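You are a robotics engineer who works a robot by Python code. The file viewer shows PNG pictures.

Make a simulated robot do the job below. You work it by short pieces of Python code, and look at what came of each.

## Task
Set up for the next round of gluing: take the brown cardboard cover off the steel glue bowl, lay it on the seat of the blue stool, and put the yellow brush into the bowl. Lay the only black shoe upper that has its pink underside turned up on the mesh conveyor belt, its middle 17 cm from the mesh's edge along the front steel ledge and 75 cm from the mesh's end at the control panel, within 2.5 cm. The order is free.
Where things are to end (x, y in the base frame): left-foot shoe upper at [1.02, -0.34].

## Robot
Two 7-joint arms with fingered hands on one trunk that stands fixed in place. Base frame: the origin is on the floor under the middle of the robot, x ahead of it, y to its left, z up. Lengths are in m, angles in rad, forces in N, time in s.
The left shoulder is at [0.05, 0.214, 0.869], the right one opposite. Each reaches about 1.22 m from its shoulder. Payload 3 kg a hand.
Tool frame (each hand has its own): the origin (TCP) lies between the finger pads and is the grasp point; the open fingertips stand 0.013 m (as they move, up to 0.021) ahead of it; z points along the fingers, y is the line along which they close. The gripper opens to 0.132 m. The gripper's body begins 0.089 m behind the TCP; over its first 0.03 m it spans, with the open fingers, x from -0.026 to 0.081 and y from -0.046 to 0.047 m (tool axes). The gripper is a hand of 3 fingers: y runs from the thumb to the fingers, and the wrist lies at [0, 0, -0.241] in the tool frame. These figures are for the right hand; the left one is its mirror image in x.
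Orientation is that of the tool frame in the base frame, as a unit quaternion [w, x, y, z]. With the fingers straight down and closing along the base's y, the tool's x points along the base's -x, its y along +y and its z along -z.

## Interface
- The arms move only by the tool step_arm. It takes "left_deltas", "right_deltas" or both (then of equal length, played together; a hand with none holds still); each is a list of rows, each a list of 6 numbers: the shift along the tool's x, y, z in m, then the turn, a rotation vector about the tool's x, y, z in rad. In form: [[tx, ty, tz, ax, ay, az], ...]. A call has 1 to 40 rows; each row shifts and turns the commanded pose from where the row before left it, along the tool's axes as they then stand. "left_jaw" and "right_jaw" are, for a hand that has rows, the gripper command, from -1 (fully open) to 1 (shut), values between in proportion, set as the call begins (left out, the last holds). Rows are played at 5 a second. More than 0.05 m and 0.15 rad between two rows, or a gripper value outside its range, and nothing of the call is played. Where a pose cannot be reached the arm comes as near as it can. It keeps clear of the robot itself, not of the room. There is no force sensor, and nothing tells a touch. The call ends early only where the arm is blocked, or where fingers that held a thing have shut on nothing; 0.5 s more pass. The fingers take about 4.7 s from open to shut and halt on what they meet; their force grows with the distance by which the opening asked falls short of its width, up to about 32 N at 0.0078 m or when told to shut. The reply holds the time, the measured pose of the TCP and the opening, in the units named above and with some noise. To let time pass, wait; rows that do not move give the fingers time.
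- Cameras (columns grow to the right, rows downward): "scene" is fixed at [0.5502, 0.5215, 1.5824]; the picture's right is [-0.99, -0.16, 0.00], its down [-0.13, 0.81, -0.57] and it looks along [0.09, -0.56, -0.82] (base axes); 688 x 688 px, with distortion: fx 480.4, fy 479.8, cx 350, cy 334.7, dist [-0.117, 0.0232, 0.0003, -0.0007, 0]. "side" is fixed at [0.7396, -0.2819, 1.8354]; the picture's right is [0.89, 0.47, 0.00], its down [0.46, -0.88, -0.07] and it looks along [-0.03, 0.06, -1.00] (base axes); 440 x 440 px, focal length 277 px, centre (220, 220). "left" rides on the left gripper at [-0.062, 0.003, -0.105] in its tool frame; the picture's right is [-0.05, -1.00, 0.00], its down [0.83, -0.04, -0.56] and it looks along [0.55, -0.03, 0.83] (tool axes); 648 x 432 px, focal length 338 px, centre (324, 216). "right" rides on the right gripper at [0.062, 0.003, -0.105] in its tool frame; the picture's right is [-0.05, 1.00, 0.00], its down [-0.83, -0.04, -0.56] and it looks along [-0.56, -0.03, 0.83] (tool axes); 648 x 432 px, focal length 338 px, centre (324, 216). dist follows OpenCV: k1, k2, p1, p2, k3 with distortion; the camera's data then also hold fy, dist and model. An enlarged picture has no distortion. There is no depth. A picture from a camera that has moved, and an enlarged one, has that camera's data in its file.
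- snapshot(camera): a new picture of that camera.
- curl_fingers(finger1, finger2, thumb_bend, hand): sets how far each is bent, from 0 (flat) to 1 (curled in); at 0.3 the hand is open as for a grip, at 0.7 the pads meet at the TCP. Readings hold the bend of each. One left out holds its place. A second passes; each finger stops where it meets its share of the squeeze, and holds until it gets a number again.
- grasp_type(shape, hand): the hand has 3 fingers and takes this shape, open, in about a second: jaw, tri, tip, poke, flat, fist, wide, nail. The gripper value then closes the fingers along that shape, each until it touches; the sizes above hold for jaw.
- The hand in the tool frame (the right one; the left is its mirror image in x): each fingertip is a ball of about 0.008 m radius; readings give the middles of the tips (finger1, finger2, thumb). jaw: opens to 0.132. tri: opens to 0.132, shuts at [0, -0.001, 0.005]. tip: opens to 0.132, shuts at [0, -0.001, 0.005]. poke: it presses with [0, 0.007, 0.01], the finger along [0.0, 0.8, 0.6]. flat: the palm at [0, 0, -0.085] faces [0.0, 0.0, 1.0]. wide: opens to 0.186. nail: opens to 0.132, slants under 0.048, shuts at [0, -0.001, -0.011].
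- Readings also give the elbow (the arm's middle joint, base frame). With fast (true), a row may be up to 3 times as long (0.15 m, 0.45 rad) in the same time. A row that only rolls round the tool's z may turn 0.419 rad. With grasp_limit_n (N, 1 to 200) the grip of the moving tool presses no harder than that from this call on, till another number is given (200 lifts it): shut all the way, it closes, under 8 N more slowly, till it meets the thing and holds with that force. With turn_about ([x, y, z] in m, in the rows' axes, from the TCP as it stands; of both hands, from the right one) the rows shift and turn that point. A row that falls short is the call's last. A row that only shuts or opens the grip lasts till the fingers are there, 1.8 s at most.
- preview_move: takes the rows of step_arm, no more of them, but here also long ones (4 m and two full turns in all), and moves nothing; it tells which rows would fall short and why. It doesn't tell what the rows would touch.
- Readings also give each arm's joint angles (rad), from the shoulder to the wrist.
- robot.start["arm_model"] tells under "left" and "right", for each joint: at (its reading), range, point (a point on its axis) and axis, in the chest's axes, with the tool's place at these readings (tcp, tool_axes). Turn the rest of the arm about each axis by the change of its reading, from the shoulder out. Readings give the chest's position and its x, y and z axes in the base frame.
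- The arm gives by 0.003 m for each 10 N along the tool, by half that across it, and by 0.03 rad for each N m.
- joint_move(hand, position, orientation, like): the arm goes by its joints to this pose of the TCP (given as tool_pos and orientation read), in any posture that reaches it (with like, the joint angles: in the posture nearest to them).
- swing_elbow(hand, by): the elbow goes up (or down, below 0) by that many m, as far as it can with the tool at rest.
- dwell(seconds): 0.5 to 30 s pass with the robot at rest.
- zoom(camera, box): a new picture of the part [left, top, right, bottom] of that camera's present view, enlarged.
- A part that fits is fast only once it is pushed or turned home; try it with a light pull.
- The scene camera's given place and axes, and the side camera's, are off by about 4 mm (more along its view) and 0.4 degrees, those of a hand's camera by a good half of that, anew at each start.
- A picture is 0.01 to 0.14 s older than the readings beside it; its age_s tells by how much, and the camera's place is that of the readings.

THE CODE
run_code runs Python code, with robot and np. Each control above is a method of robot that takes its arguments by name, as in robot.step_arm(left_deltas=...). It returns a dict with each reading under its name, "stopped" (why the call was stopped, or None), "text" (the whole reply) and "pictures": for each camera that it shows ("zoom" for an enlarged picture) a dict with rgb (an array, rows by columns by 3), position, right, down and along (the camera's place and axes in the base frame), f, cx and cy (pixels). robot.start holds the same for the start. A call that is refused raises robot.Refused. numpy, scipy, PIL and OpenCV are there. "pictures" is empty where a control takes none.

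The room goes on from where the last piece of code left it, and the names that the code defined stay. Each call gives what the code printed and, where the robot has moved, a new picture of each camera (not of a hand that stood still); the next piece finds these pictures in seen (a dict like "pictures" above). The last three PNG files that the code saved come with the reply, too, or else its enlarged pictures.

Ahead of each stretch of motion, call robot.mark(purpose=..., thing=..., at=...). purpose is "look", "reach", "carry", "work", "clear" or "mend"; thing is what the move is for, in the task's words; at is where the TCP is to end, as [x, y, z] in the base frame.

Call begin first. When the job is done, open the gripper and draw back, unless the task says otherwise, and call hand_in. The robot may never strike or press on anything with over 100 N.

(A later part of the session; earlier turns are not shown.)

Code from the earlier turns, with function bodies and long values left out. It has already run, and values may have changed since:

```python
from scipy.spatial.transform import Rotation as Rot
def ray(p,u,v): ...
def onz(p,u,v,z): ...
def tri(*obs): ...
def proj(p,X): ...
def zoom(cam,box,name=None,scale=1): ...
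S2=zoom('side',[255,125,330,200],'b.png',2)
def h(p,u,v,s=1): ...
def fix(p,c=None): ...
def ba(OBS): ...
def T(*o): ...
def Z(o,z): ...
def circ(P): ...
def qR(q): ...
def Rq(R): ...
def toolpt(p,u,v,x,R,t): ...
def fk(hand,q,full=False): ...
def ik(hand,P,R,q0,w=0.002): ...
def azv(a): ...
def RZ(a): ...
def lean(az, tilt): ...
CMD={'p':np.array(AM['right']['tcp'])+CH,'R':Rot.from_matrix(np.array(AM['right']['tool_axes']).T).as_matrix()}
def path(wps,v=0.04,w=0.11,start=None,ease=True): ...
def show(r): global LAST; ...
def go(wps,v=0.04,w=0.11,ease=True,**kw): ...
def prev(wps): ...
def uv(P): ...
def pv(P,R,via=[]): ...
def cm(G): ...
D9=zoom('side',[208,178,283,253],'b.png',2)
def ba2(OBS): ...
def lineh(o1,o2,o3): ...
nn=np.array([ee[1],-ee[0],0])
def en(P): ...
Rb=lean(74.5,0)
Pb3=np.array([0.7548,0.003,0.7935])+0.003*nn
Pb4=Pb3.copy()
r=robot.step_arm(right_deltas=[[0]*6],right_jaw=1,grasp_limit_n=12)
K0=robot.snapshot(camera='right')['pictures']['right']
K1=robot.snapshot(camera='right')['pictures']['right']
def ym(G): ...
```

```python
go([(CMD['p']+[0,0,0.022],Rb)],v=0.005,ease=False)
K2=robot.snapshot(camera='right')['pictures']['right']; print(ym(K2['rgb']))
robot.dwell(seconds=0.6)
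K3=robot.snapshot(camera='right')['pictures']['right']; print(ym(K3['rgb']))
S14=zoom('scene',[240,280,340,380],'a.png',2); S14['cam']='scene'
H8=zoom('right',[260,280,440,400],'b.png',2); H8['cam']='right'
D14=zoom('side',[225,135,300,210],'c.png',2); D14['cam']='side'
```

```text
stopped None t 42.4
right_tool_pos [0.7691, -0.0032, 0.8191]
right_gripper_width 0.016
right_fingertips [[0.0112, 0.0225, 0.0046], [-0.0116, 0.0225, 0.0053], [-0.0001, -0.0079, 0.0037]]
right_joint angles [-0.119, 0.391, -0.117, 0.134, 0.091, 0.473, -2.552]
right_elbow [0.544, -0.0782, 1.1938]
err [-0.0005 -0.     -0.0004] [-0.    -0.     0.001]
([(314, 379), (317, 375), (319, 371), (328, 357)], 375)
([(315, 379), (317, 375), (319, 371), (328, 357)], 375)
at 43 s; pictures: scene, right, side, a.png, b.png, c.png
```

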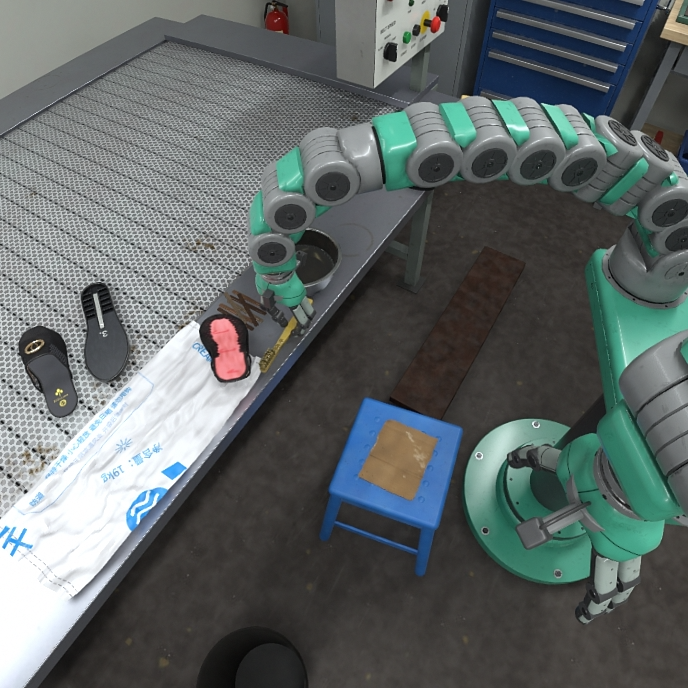

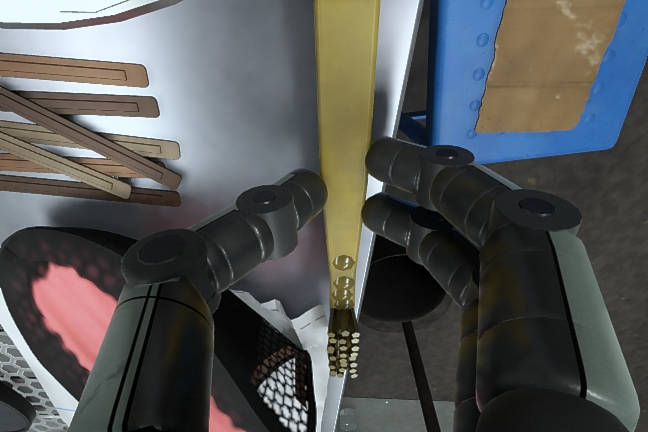

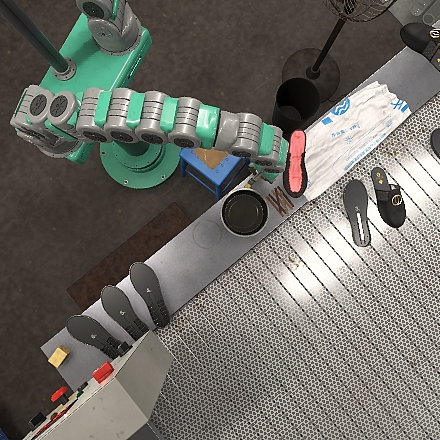

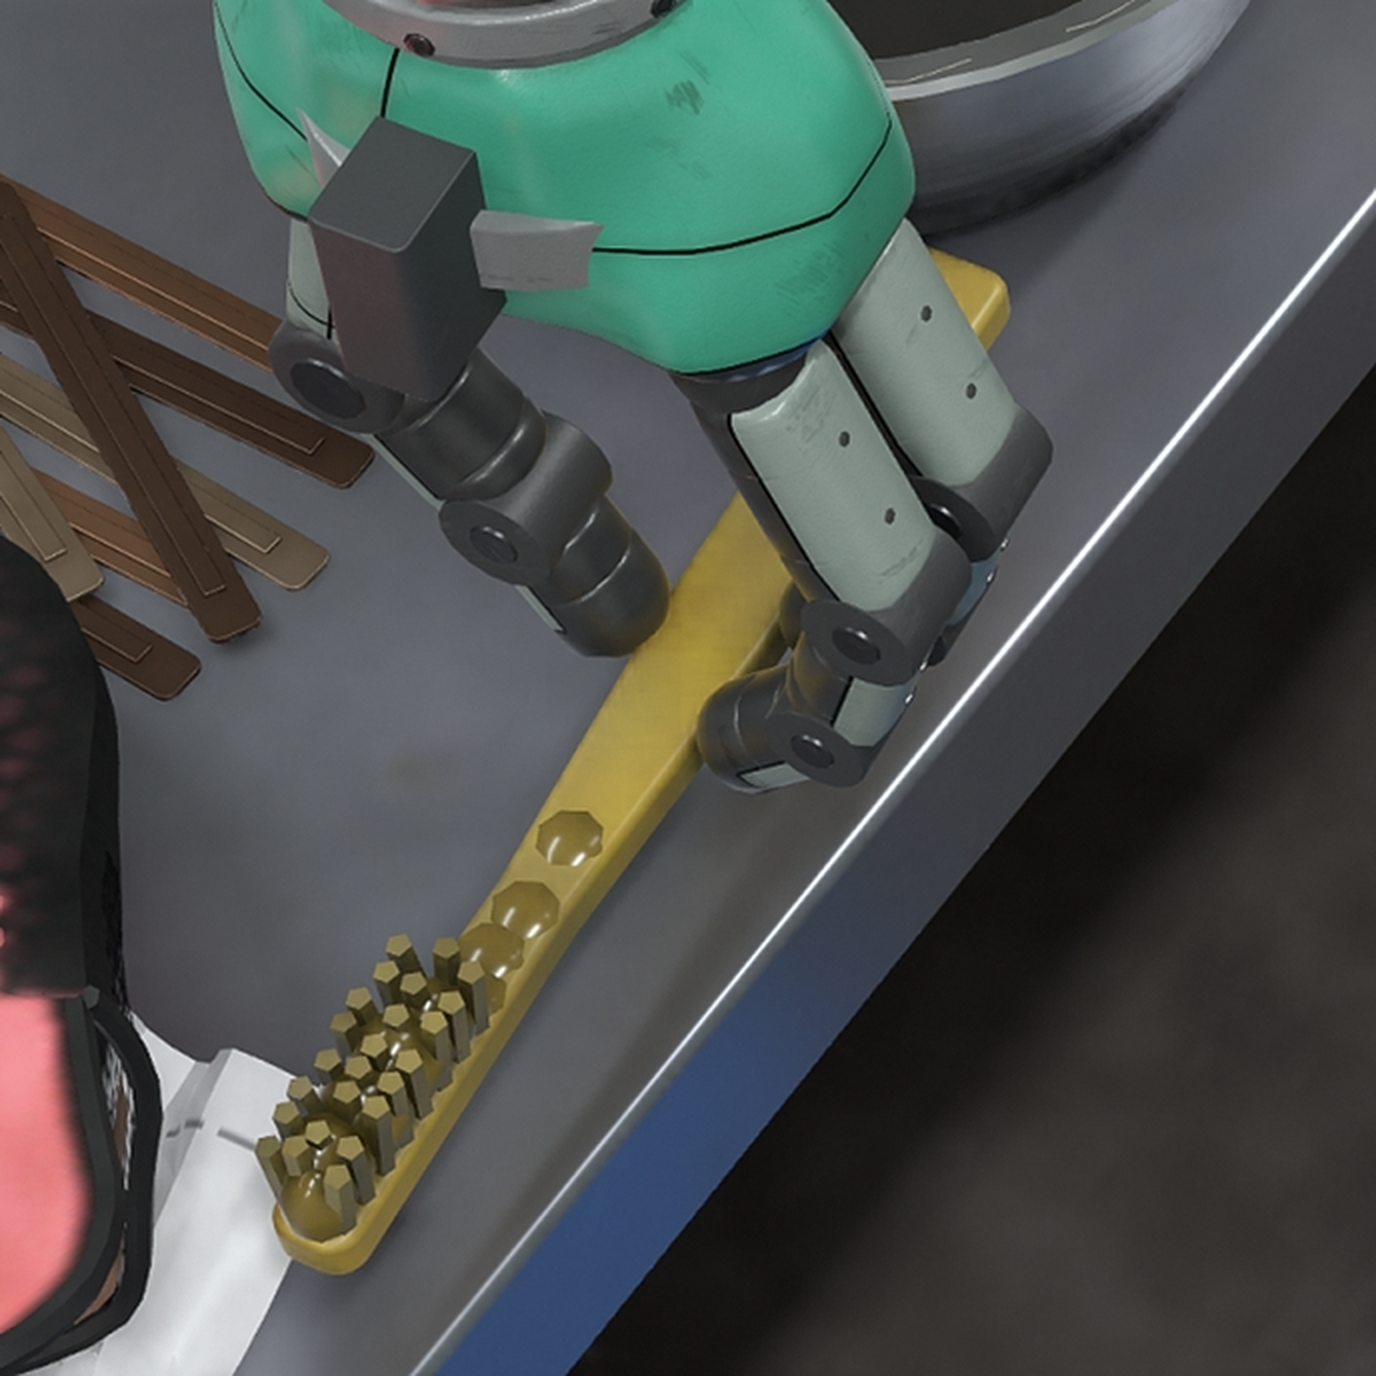

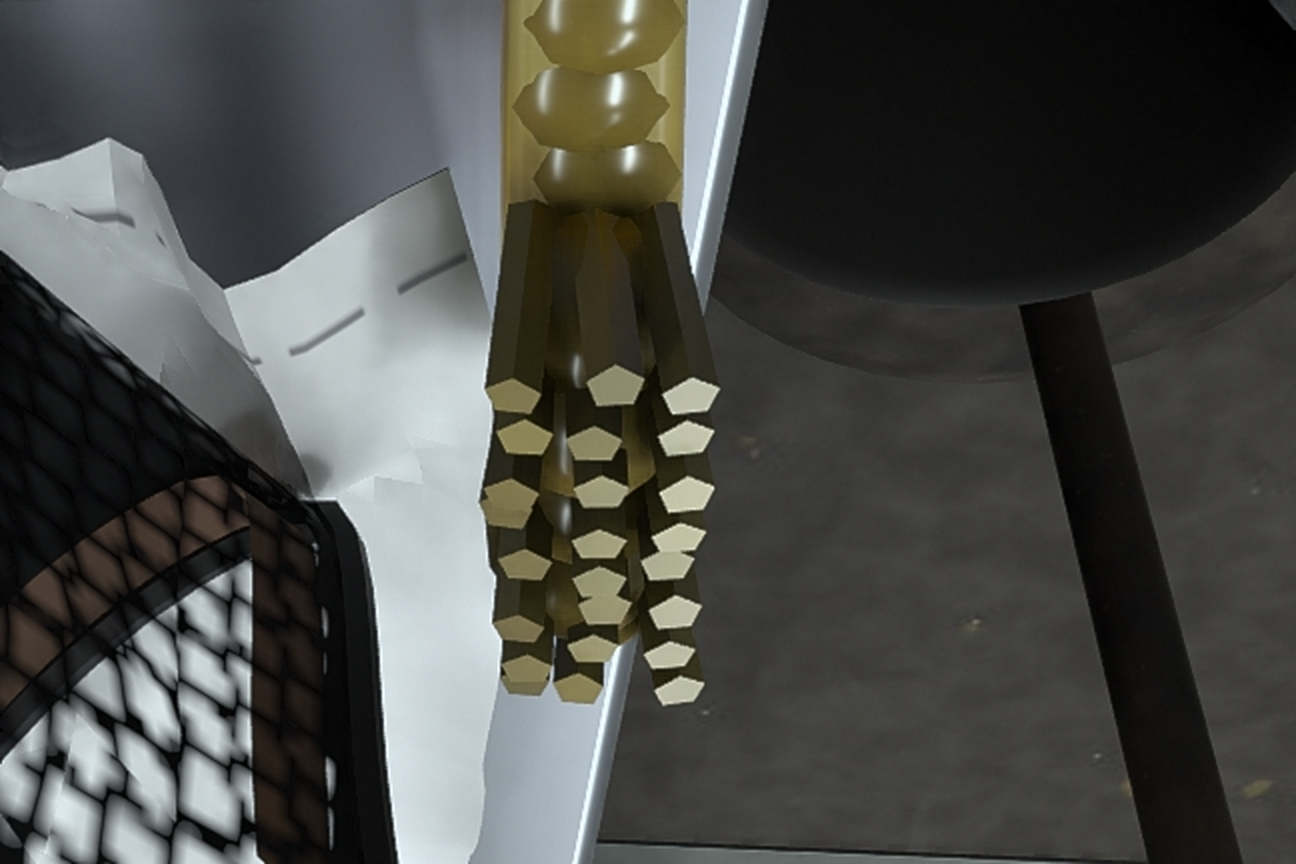

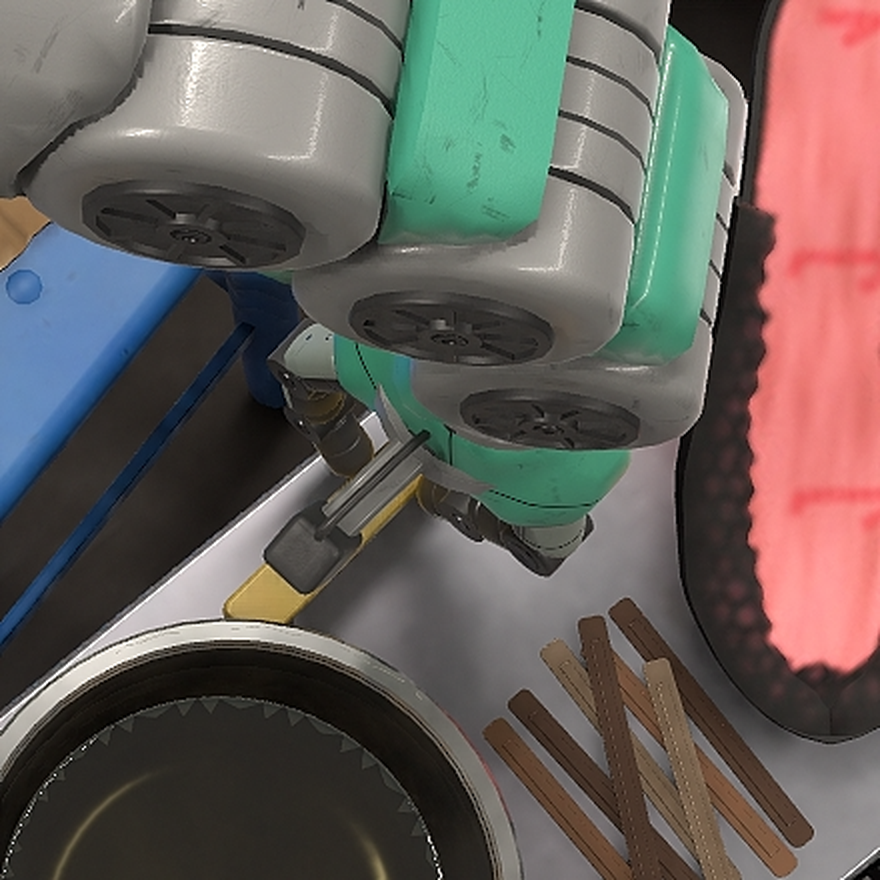

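```python
pt=np.array(LAST['right_tool_pos']); Rt=qR(LAST['right_orientation'])
for o in [(h(S14,493,952,2),h(H8,592,105,2)),(h(S14,339,1178,2),h(H8,678,690,2)),(h(S14,399,946,2),h(H8,513,395,2)),(h(S14,1004,285,2),h(D14,226,612,2))]:
    P,er=T(*o); print(P,er,(Rt.T@(P-pt)).round(4))
c,rr=circ([Z(h(D9,*r,2),0.851) for r in [(163,405),(432,137),(703,405),(432,674)]]); print(c,rr)
Bc=np.array([c[0],c[1],0])
```

```text
[0.778  0.0564 0.8136] [0.0001, 0.0001] [-0.0598  0.0073  0.0055]
[0.7857 0.1028 0.8268] [0.0001, 0.0001] [-0.1066  0.0122 -0.0077]
[0.7868 0.066  0.8274] [0.0002, 0.0002] [-0.0714  0.0014 -0.0083]
[ 0.732  -0.0714  0.8134] [0.0003, 0.0003] [0.0756 0.0176 0.0057]
[ 0.77657391 -0.15905881] 0.08223171236311722
at 43 s; pictures: none, as the robot has not moved
```

```python
bp=np.array([[x,0.008+s*w,0.0135-0.022*x-dz] for x in np.linspace(-0.11,0.076,40) for s in (-1,0,1) for w in [0.0065 if x<-0.04 else 0.0092] for dz in ([0,0.008,0.024] if x<-0.068 else [0,0.008])])
def bowl_clear(P):
    r=np.linalg.norm(P[:,:2]-Bc[:2],axis=1); Q=np.c_[r,P[:,2]]
    prof=np.array([[0,0.783],[0.053,0.783],[0.064,0.792],[0.0715,0.809],[0.082,0.851],[0.09,0.851]])
    d=[]
    for a_,b_ in zip(prof[:-1],prof[1:]):
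        t=np.clip((Q-a_)@(b_-a_)/((b_-a_)@(b_-a_)),0,1); d.append(np.linalg.norm(Q-a_-t[:,None]*(b_-a_),axis=1).min())
    return np.array(d)
shoe_pts=np.array([[0.807,0.104,0.84],[0.81,0.103,0.865],[0.80,0.12,0.873],[0.79,0.14,0.882],[0.82,0.085,0.85],[0.83,0.06,0.84],[0.815,0.1,0.81]])
azb=45; Rw=lean(azb,-26)
tipW=Bc+0.049*azv(azb)+[0,0,0.7855]
Pw=tipW-Rw@np.array([-0.11,0.008,0.016]); print(Pw,bowl_clear(Pw+bp@Rw.T).round(4))
p0=CMD['p']
wps=[(p0+[-0.008,0.005,0.016],lean(71.5,-4)),(p0+[-0.009,0.003,0.055],lean(70,-10)),(np.array([0.755,-0.09,0.915]),lean(60,-17)),(Pw+[0,0.01,0.075],lean(48,-24)),(Pw+[0,0,0.025],Rw)]
rows,poses=path(wps,v=0.02,w=0.07)
for P,R in poses:
    W=P+bp@R.T; print(P.round(3),bowl_clear(W).min().round(4),np.linalg.norm(W[:,None]-shoe_pts[None],axis=2).min().round(3))
print(robot.preview_move(right_deltas=rows)['text'])
```

```text
[ 0.75192883 -0.1950176   0.84810153] [0.0026 0.0044 0.0099 0.0023 0.0023]
[ 0.767 -0.001  0.823] 0.015 0.015
[0.762 0.002 0.832] 0.0175 0.014
[0.761 0.002 0.85 ] 0.0075 0.013
[0.761 0.    0.87 ] 0.0209 0.013
[ 0.76  -0.004  0.883] 0.0343 0.014
[ 0.759 -0.018  0.893] 0.0421 0.024
[ 0.758 -0.038  0.902] 0.0453 0.037
[ 0.756 -0.06   0.909] 0.0446 0.047
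[ 0.755 -0.082  0.914] 0.041 0.065
[ 0.755 -0.101  0.917] 0.0357 0.082
[ 0.754 -0.124  0.919] 0.0271 0.103
[ 0.753 -0.147  0.921] 0.017 0.127
[ 0.752 -0.168  0.922] 0.0151 0.147
[ 0.752 -0.182  0.923] 0.0228 0.162
[ 0.752 -0.188  0.919] 0.0267 0.169
[ 0.752 -0.193  0.9  ] 0.0222 0.171
[ 0.752 -0.195  0.882] 0.0189 0.173
[ 0.752 -0.195  0.873] 0.0169 0.173
right hand would fall short: row 11, 12, 13, 14, 15 (row 11: joint 6 at its end (1 is at the shoulder); short by 0.008 m and 0.017 rad; no clear posture reaches the last pose from here; it does with the tool turned by [-0.175, -0.175, 0.122] rad about the base axes)
right fingertips at the last pose, as now bent (base frame): [[0.726, -0.187, 0.872], [0.742, -0.172, 0.862], [0.756, -0.2, 0.869]]
at 43 s; pictures: scene, side
```

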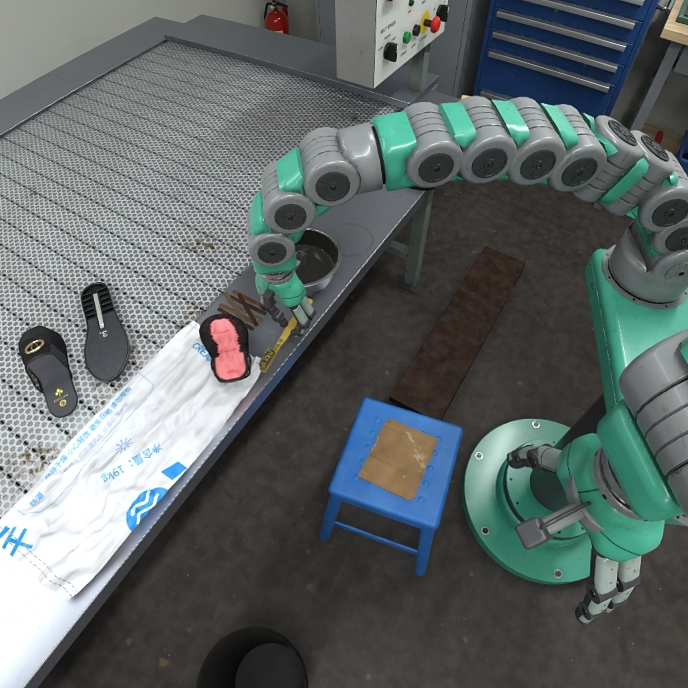

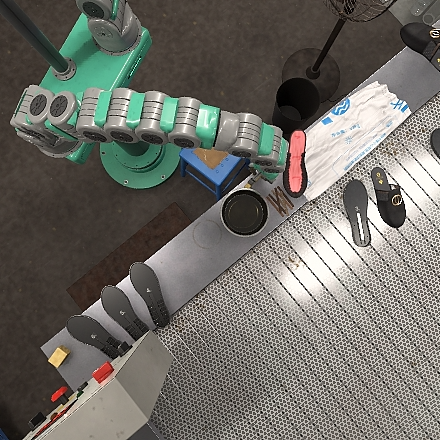

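```python
azb=62; Rw=lean(azb,-26)
tipW=Bc+0.049*azv(azb)+[0,0,0.7855]
Pw=tipW-Rw@np.array([-0.11,0.008,0.016]); print(Pw,bowl_clear(Pw+bp@Rw.T).round(4))
wps=[(p0+[-0.009,0.006,0.016],lean(71.5,-3)),(p0+[-0.010,0.004,0.052],lean(70,-6)),(np.array([0.76,-0.09,0.90]),lean(66,-8)),(Pw+[0,0,0.052],lean(62,-13)),(Pw+[0,0,0.016],lean(62,-25))]
rows,poses=path(wps,v=0.02,w=0.06)
cl=[]
for P,R in poses:
    W=P+bp@R.T; cl.append([bowl_clear(W).min().round(4),np.linalg.norm(W[:,None]-shoe_pts[None],axis=2).min().round(3)])
print(np.array(cl).T)
t=robot.preview_move(right_deltas=rows)['text']; print(t, pv(Pw,Rw,wps))
if t.startswith('every row') and np.min(cl)>0.006:
    robot.mark(purpose='carry',thing='yellow brush',at=Pw.round(3).tolist())
    go(wps,v=0.02,w=0.06)
    print(ym(robot.snapshot(camera='right')['pictures']['right']['rgb']))
    zoom('scene',[235,190,365,320],'a.png',1)
```

```text
[ 0.76351904 -0.20065189  0.84810153] [0.0026 0.0044 0.0099 0.0023 0.0023]
[[0.0156 0.019  0.0087 0.0177 0.0261 0.0315 0.0337 0.0334 0.0306 0.0261
  0.0205 0.0144 0.014  0.0214 0.0224 0.0211 0.0174 0.0153 0.0144]
 [0.015  0.014  0.014  0.013  0.016  0.026  0.04   0.052  0.068  0.087
  0.109  0.132  0.152  0.164  0.165  0.164  0.163  0.165  0.166 ]]
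every row is in reach
right fingertips at the last pose, as now bent (base frame): [[0.737, -0.2, 0.863], [0.748, -0.182, 0.853], [0.77, -0.205, 0.86]] every row is in reach

stopped None t 47.2
right_tool_pos [0.7626, -0.1989, 0.8614]
right_gripper_width 0.0159
right_fingertips [[0.0123, 0.0222, 0.0052], [-0.0123, 0.0202, 0.0035], [0.0003, -0.0073, 0.004]]
right_joint angles [-0.03, 0.443, -0.106, 0.028, -0.293, 0.658, -2.501]
right_elbow [0.5746, -0.1287, 1.1646]
err [-0.0009  0.0018 -0.0027] [ 0.003 -0.    -0.003]
([(313, 376), (315, 372), (318, 369), (327, 357)], 379)
at 47 s; pictures: scene, right, side, a.png
```

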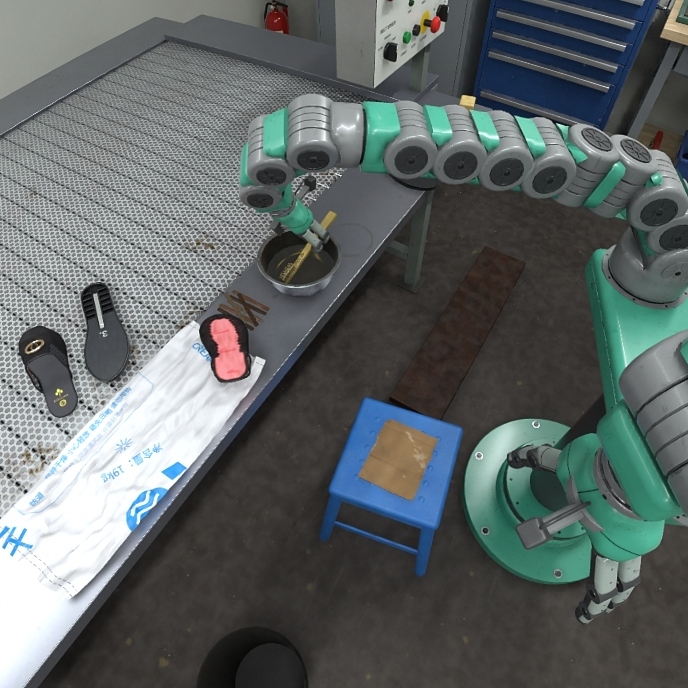

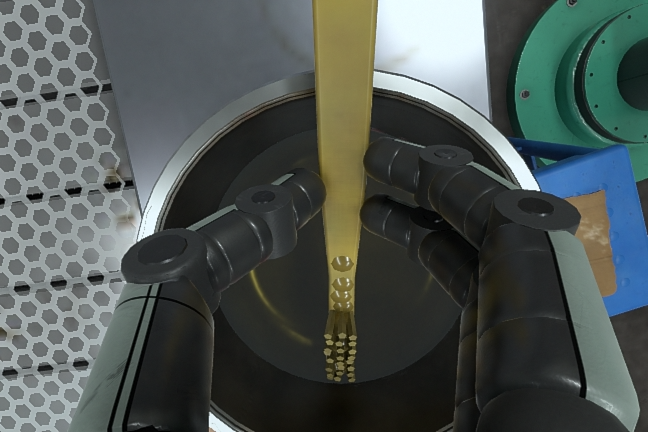

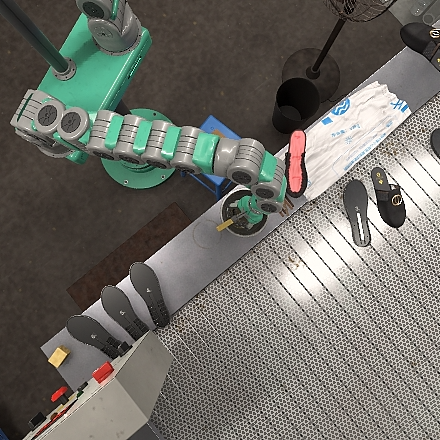

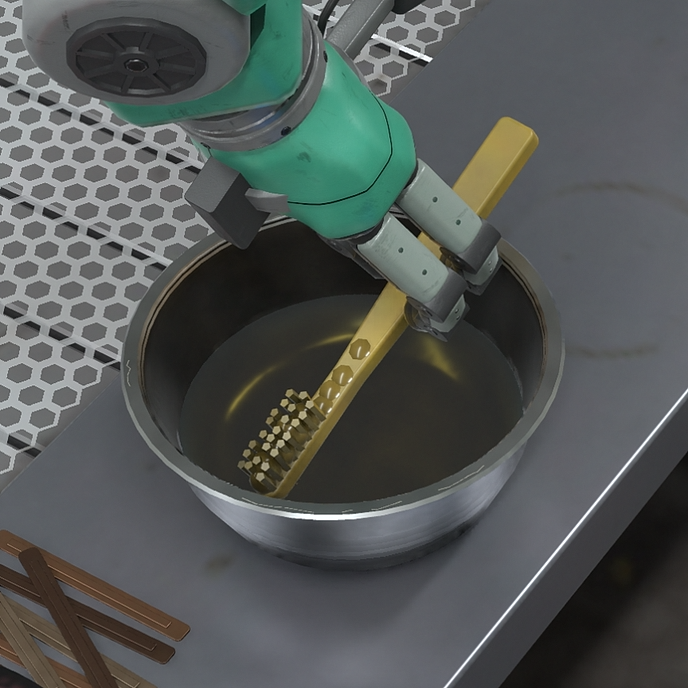

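```python
go([(Pw+[0,0,0.0005],lean(62,-26.5))],v=0.005,ease=False)
print(ym(robot.snapshot(camera='right')['pictures']['right']['rgb']))
robot.mark(purpose='clear',thing='yellow brush',at=[0.775,-0.17,0.92])
r=robot.step_arm(right_deltas=[[0]*6],right_jaw=1-2*0.04/0.132); show(r)
zoom('scene',[235,190,365,320],'a.png',1)
S15=zoom('scene',[175,290,290,405],'b.png',2); S15['cam']='scene'
D15=zoom('side',[255,125,330,200],'c.png',3); D15['cam']='side'
```

```text
stopped None t 48.5
right_tool_pos [0.7629, -0.2001, 0.847]
right_gripper_width 0.0159
right_fingertips [[0.0123, 0.0222, 0.0052], [-0.0123, 0.0202, 0.0035], [0.0003, -0.0073, 0.004]]
right_joint angles [-0.108, 0.454, -0.059, 0.028, -0.344, 0.654, -2.517]
right_elbow [0.5792, -0.1157, 1.1519]
err [-0.0006  0.0006 -0.0016] [ 0.003  0.002 -0.004]
([(313, 376), (315, 372), (318, 369), (327, 357)], 382)
stopped None t 50.2
right_tool_pos [0.7629, -0.2002, 0.847]
right_gripper_width 0.0406
right_fingertips [[0.0124, 0.0289, 0.0053], [-0.0117, 0.0286, 0.0054], [0.0004, -0.0284, 0.0035]]
right_joint angles [-0.106, 0.452, -0.061, 0.028, -0.344, 0.654, -2.515]
right_elbow [0.5821, -0.1176, 1.1544]
err [-0.0006  0.0005 -0.0016] [ 0.001  0.002 -0.002]
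at 50 s; pictures: scene, right, side, a.png, b.png, c.png
```

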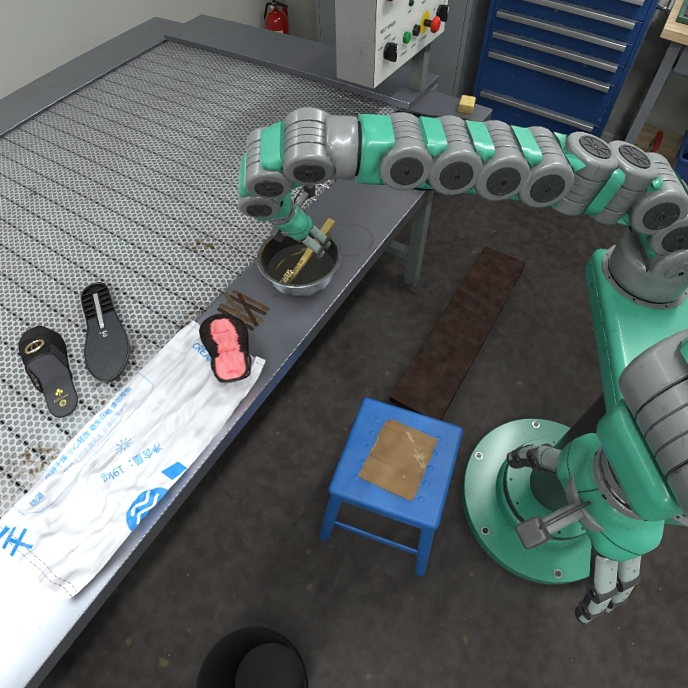

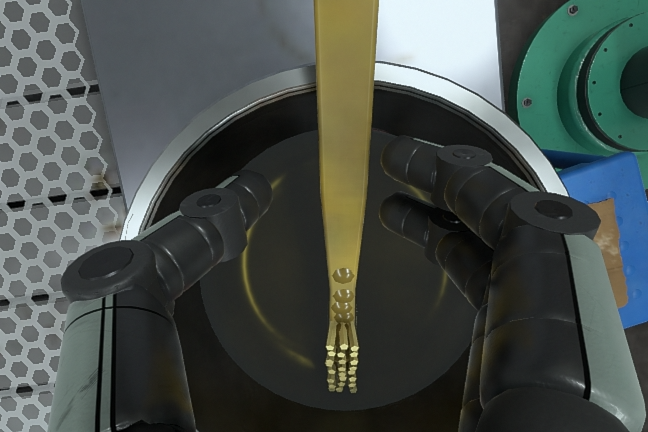

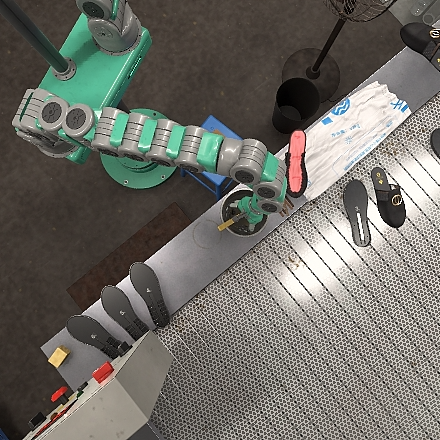

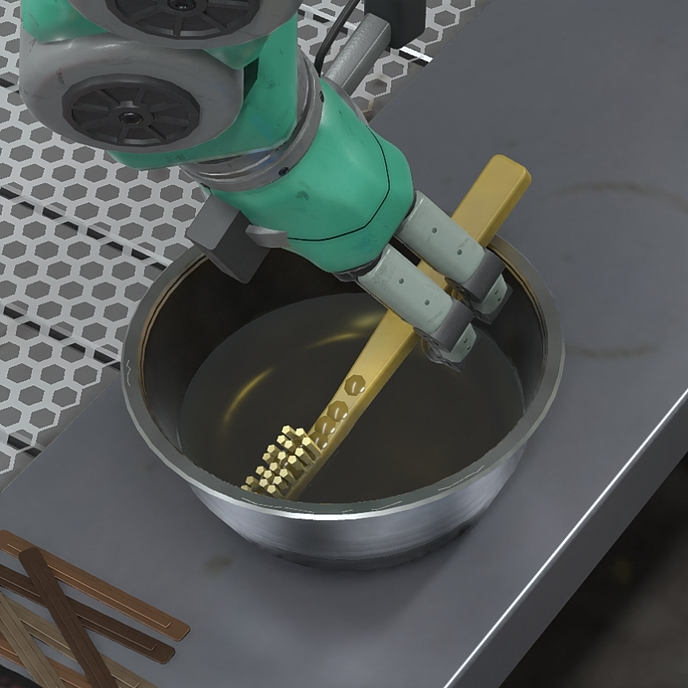

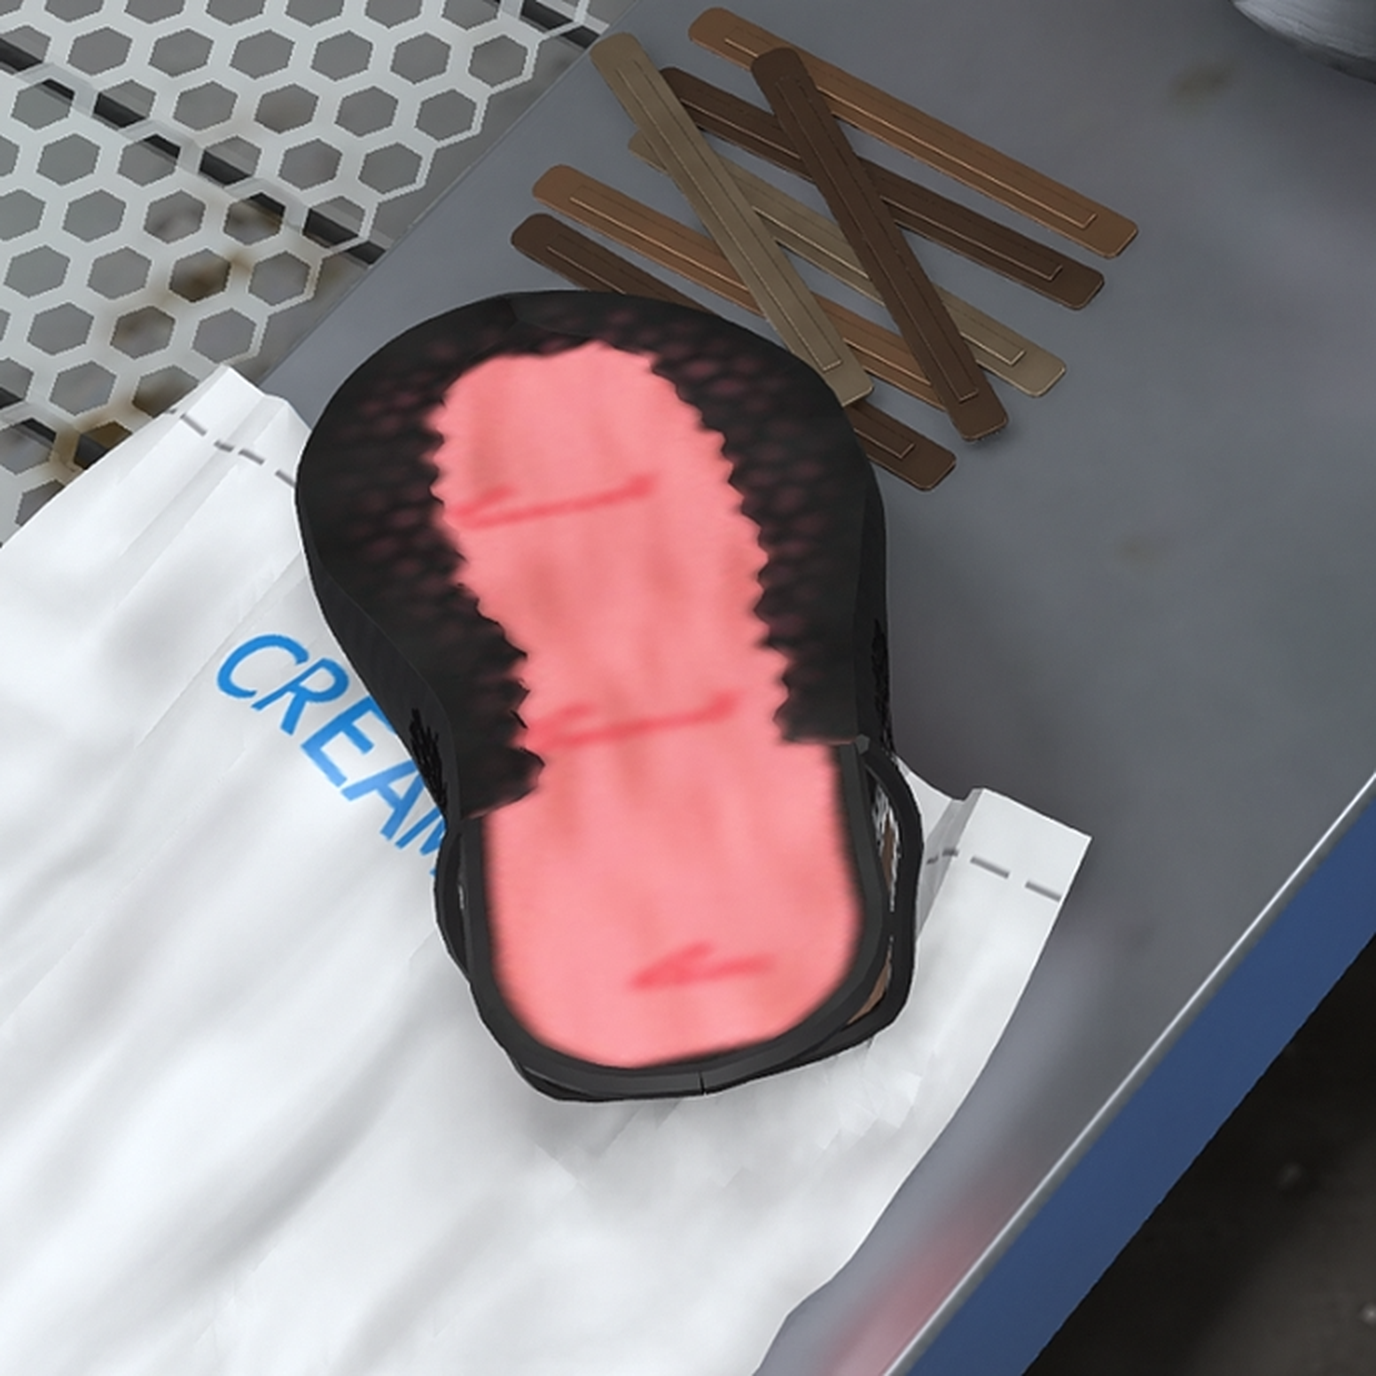

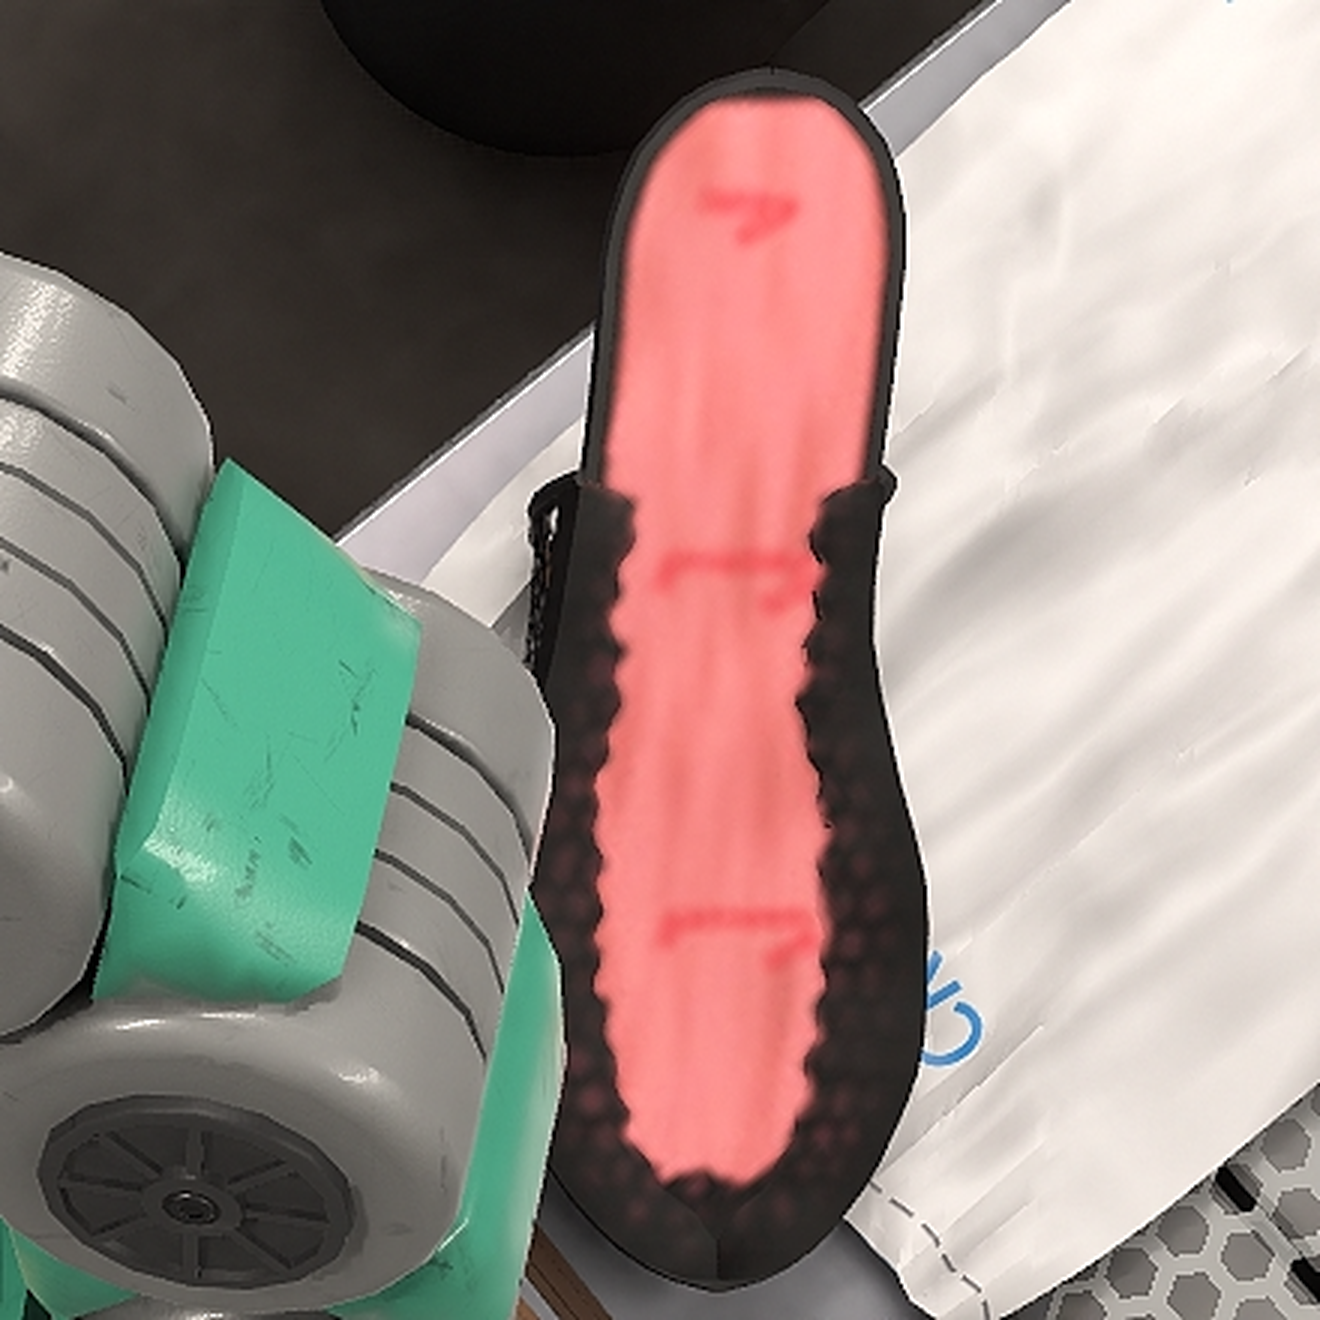

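```python
F=[(h(S15,636,984,2),h(D15,795,207,3)),(h(S15,702,1072,2),h(D15,772,78,3)),(h(S15,735,700,2),h(D15,663,586,3)),(h(S15,648,482,2),h(D15,666,945,3)),(h(S15,460,523,2),h(D15,815,918,3)),(h(S15,781,741,2),h(D15,636,497,3)),(h(S15,540,790,2),h(D15,825,493,3)),(h(S15,515,312,2),h(D15,718,1245,3))]
FP=[]
for o in F: P,er=T(*o); FP.append(P); print(P,er)
FP=np.array(FP); c0=FP.mean(0); sn=np.linalg.svd(FP-c0)[2][2]; sn*=np.sign(sn[2]); print('normal',sn,((FP-c0)@sn).round(4))
def onpl(o,c=c0,n=sn):
    a_,d=ray(fix(o[0]),o[1],o[2]); return a_+d*((c-a_)@n)/(d@n)
toe=onpl(h(D15,719,1285,3)); heel=onpl(h(D15,772,68,3)); sa=(heel-toe)/np.linalg.norm(heel-toe); sl=np.cross(sa,sn)
print(toe,heel,np.linalg.norm(heel-toe),sa,sl)
SM=np.array([sa,sl,sn]).T
def sh(P): return ((P-toe)@SM).round(4)
for r in [(850,1215),(915,1080),(928,900),(900,770),(874,640),(882,490),(905,230)]: print('far',sh(onpl(h(D15,*r,3))))
for r in [(370,790),(330,690),(328,590),(350,490),(368,400),(382,320),(398,170)]: print('near',sh(onpl(h(S2,*r,2))))
print('vamp edge',sh(T(h(S15,918,830,2),h(D15,530,505,3))[0]), T(h(S15,897,1018,2),h(H8,335,502,2)), sh(T(h(S15,897,1018,2),h(H8,335,502,2))[0]))
```

```text
[0.8243 0.1617 0.8905] [0.0, 0.0]
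[0.8077 0.1785 0.8995] [0.0002, 0.0002]
[0.8381 0.0935 0.8575] [0.0007, 0.0007]
[0.8762 0.0368 0.8278] [0.0005, 0.0005]
[0.9005 0.0541 0.8352] [0.0002, 0.0002]
[0.8249 0.1044 0.8659] [0.0001, 0.0001]
[0.8574 0.121  0.87  ] [0.0006, 0.0006]
[ 0.9188 -0.0087  0.8057] [0.0001, 0.0001]
normal [ 0.0695032  -0.41766827  0.90593737] [-0.0002 -0.0003 -0.0007 -0.0013 -0.0001  0.0014  0.0005  0.0007]
[ 0.92343105 -0.01529257  0.80156726] [0.80693672 0.17989972 0.90049502] 0.24790656682164033 [-0.46991227  0.78736235  0.39905261] [0.87997259 0.45344652 0.14154324]
far [ 0.015   0.0264 -0.    ]
far [ 0.044   0.0382 -0.    ]
far [ 0.082   0.0388 -0.    ]
far [ 0.1091  0.0317 -0.    ]
far [ 0.1357  0.0252 -0.    ]
far [ 0.1657  0.0252 -0.    ]
far [ 0.2161  0.027  -0.    ]
near [ 0.0225 -0.0349 -0.    ]
near [ 0.0554 -0.0483 -0.    ]
near [ 0.0874 -0.0498 -0.    ]
near [ 0.1185 -0.0439 -0.    ]
near [ 0.1459 -0.0392 -0.    ]
near [ 0.1698 -0.0358 -0.    ]
near [ 0.2138 -0.0324 -0.    ]
vamp edge [ 0.1626 -0.0422 -0.0213] (array([0.817 , 0.1129, 0.7981]), [0.0001, 0.0001]) [ 0.1496 -0.036  -0.0641]
at 50 s; pictures: none, as the robot has not moved
```

```python
mid=toe+SM@np.array([0.121,-0.005,-0.014]); print(mid)
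def sgrasp(s,gam,beta,depth=0.014):
    # camera (tool x) toward the heel, two fingers on the far side
    R0=np.array([sa,sl,-sn]).T
    R=R0@Rot.from_euler('y',gam,degrees=True).as_matrix()@Rot.from_euler('x',-beta,degrees=True).as_matrix()
    return toe+SM@np.array([s,-0.007,-depth]),R
print(np.linalg.det(sgrasp(0.1,0,0)[1]))
def splace(P,R,psi,dz=-0.012):
    Q=RZ(psi); return np.array([1.02,-0.34,mid[2]+dz])+Q@(P-mid),Q@R
via0=[([0.77,-0.17,0.92],lean(55,-5)),([0.80,-0.08,0.97],lean(0,10))]
for s in (0.105,0.125):
  for gam in (0,10):
    for beta in (10,15,20):
        P,R=sgrasp(s,gam,beta); W=P-0.241*R[:,2]
        print(s,gam,beta,'tilt',np.degrees(np.arccos(-R[2,2])).round(1),'az',np.degrees(np.arctan2(R[1,2],R[0,2])).round(0),'wd',np.linalg.norm(W[:2]-[0.05,-0.214]).round(3),pv(P,R,via0)[:150].strip())
```

```text
[0.86119876 0.08355839 0.83646178]
1.0000000000000002
0.105 0 10 tilt 29.8 az 80.0 wd 0.814 every row is in reach
0.105 0 15 tilt 33.0 az 73.0 wd 0.794 every row is in reach
0.105 0 20 tilt 36.6 az 67.0 wd 0.775 every row is in reach
0.105 10 10 tilt 38.2 az 90.0 wd 0.827 right hand would fall short: row 3 (row 3: joint 6 at its end (1 is at the shoulder); short by 0.103 m and 0.646 rad; no clear posture reaches the las
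0.105 10 15 tilt 40.7 az 83.0 wd 0.807 every row is in reach
0.105 10 20 tilt 43.5 az 77.0 wd 0.788 every row is in reach
0.125 0 10 tilt 29.8 az 80.0 wd 0.808 every row is in reach
0.125 0 15 tilt 33.0 az 73.0 wd 0.788 every row is in reach
0.125 0 20 tilt 36.6 az 67.0 wd 0.769 every row is in reach
0.125 10 10 tilt 38.2 az 90.0 wd 0.82 right hand would fall short: row 3 (row 3: joint 6 at its end (1 is at the shoulder); short by 0.095 m and 0.576 rad; no clear posture reaches the las
0.125 10 15 tilt 40.7 az 83.0 wd 0.801 every row is in reach
0.125 10 20 tilt 43.5 az 77.0 wd 0.781 every row is in reach
at 50 s; pictures: scene, side
```

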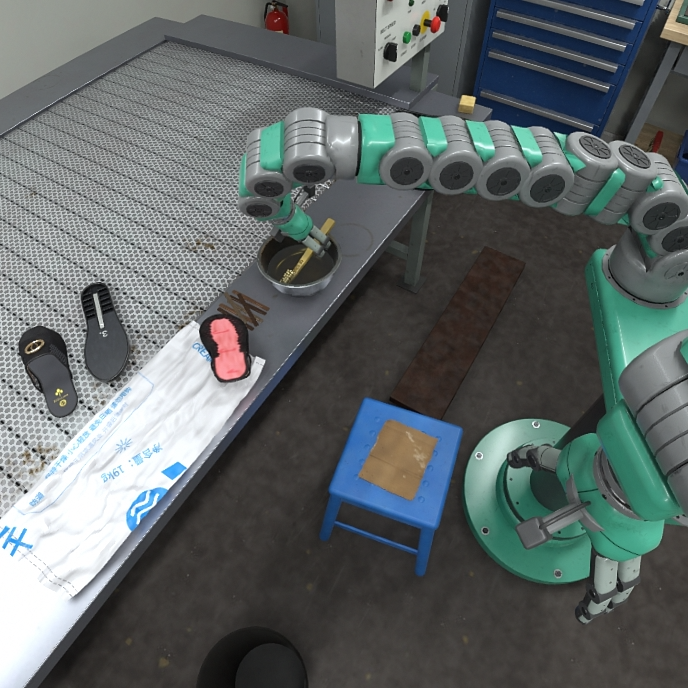

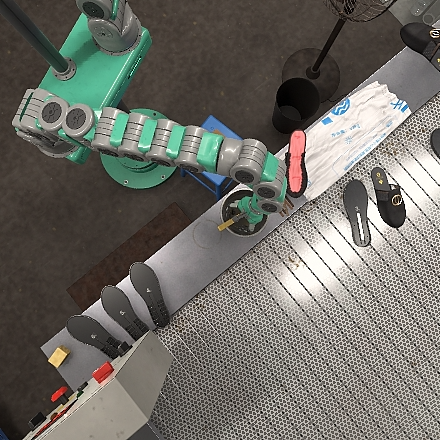

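```python
for s,gam,beta in [(0.11,3,13),(0.11,6,14),(0.11,8,15)]:
    P,R=sgrasp(s,gam,beta)
    app=[(CMD['p']+[0.006,0.012,0.04],lean(60,-17)),([0.79,-0.10,0.94],lean(10,8)),(P-0.085*R[:,2],R),(P-0.04*R[:,2],R)]
    rows,poses=path(app+[(P,R)],v=0.03,w=0.13)
    print(s,gam,beta,len(rows),robot.preview_move(right_deltas=rows)['text'][:400])
    for psi in (-75,-85):
        P2,R2=splace(P,R,psi); W=P2-0.241*R2[:,2]
        via=[app[0],app[1],(P,R),(P+[-0.01,-0.02,0.06],R),([0.95,-0.12,0.91],RZ(psi*0.6)@R),(P2+[-0.005,0,0.04],R2)]
        print('  place',psi,P2.round(3),np.linalg.norm(W[:2]-[0.05,-0.214]).round(3),pv(P2,R2,via)[:200])
```

```text
0.11 3 13 29 every row is in reach
right fingertips at the last pose, as now bent (base frame): [[0.885, 0.097, 0.842], [0.896, 0.078, 0.831], [0.839, 0.067, 0.818]]
  place -75 [ 1.012 -0.346  0.82 ] 0.839 right hand would fall short: row 7 (row 7: the arm can't take that pose from this posture; short by 0.021 m and 0.0 rad; no clear posture reaches the last pose from here; it does with the tool turned 
  place -85 [ 1.011 -0.344  0.82 ] 0.835 every row is in reach

0.11 6 14 29 every row is in reach
right fingertips at the last pose, as now bent (base frame): [[0.885, 0.096, 0.843], [0.896, 0.078, 0.831], [0.839, 0.068, 0.818]]
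  place -75 [ 1.012 -0.346  0.82 ] 0.83 every row is in reach

  place -85 [ 1.011 -0.344  0.82 ] 0.825 every row is in reach

0.11 8 15 30 every row is in reach
right fingertips at the last pose, as now bent (base frame): [[0.885, 0.095, 0.844], [0.896, 0.078, 0.832], [0.839, 0.069, 0.818]]
  place -75 [ 1.012 -0.346  0.82 ] 0.824 every row is in reach

  place -85 [ 1.011 -0.344  0.82 ] 0.818 every row is in reach
at 50 s; pictures: scene, side
```

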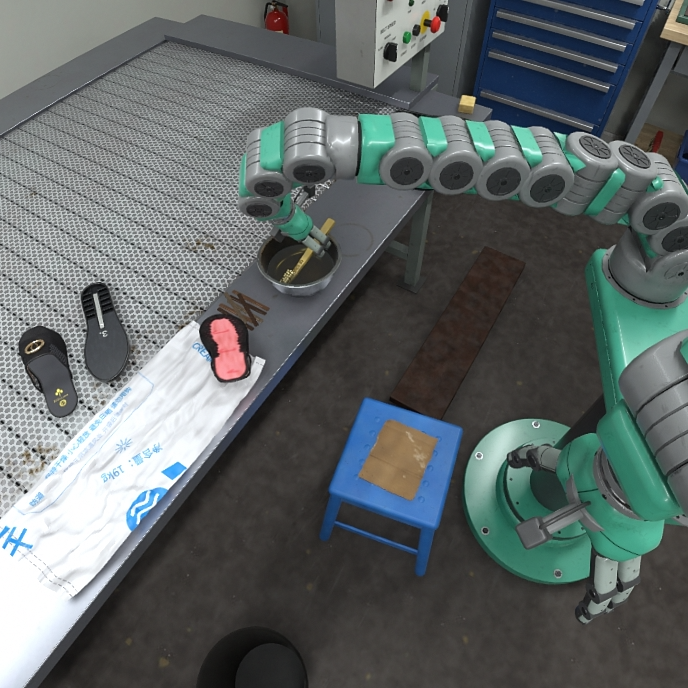

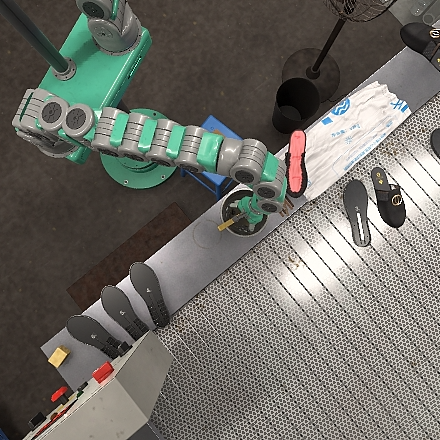

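```python
Pu,Ru=sgrasp(0.112,6,14,0.016)
go([(CMD['p']+[0.006,0.014,0.042],lean(60,-17))],v=0.015,w=0.07,ease=False)
robot.mark(purpose='reach',thing='black shoe upper with pink underside up',at=Pu.round(3).tolist())
wps=[([0.785,-0.11,0.935],lean(15,6)),(Pu-0.10*Ru[:,2],RZ(12)@Ru),(Pu-0.06*Ru[:,2],Ru)]
rows,poses=path(wps,v=0.03,w=0.135); t=robot.preview_move(right_deltas=rows)['text']; print(len(rows),t)
if t.startswith('every row'):
    go(wps,v=0.03,w=0.135,right_jaw=1-2*0.11/0.132,grasp_limit_n=200)
    zoom('scene',[170,230,340,400],'a.png',1)
```

```text
stopped None t 51.2
right_tool_pos [0.7683, -0.1865, 0.889]
right_gripper_width 0.0401
right_fingertips [[0.0126, 0.0271, 0.0052], [-0.0117, 0.0286, 0.0054], [0.0004, -0.0284, 0.0035]]
right_joint angles [-0.12, 0.407, -0.023, 0.059, -0.225, 0.621, -2.501]
right_elbow [0.5625, -0.1387, 1.2074]
err [-0.0012  0.0002 -0.0016] [-0.    -0.    -0.003]
21 right hand would fall short: row 13, 14, 15, 16 (row 13: joint 6 at its end (1 is at the shoulder); short by 0.007 m and 0.07 rad; another posture of the arm reaches the last pose)
right fingertips at the last pose, as now bent (base frame): [[0.877, 0.062, 0.89], [0.889, 0.045, 0.878], [0.832, 0.035, 0.865]]
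at 51 s; pictures: scene, right, side
```

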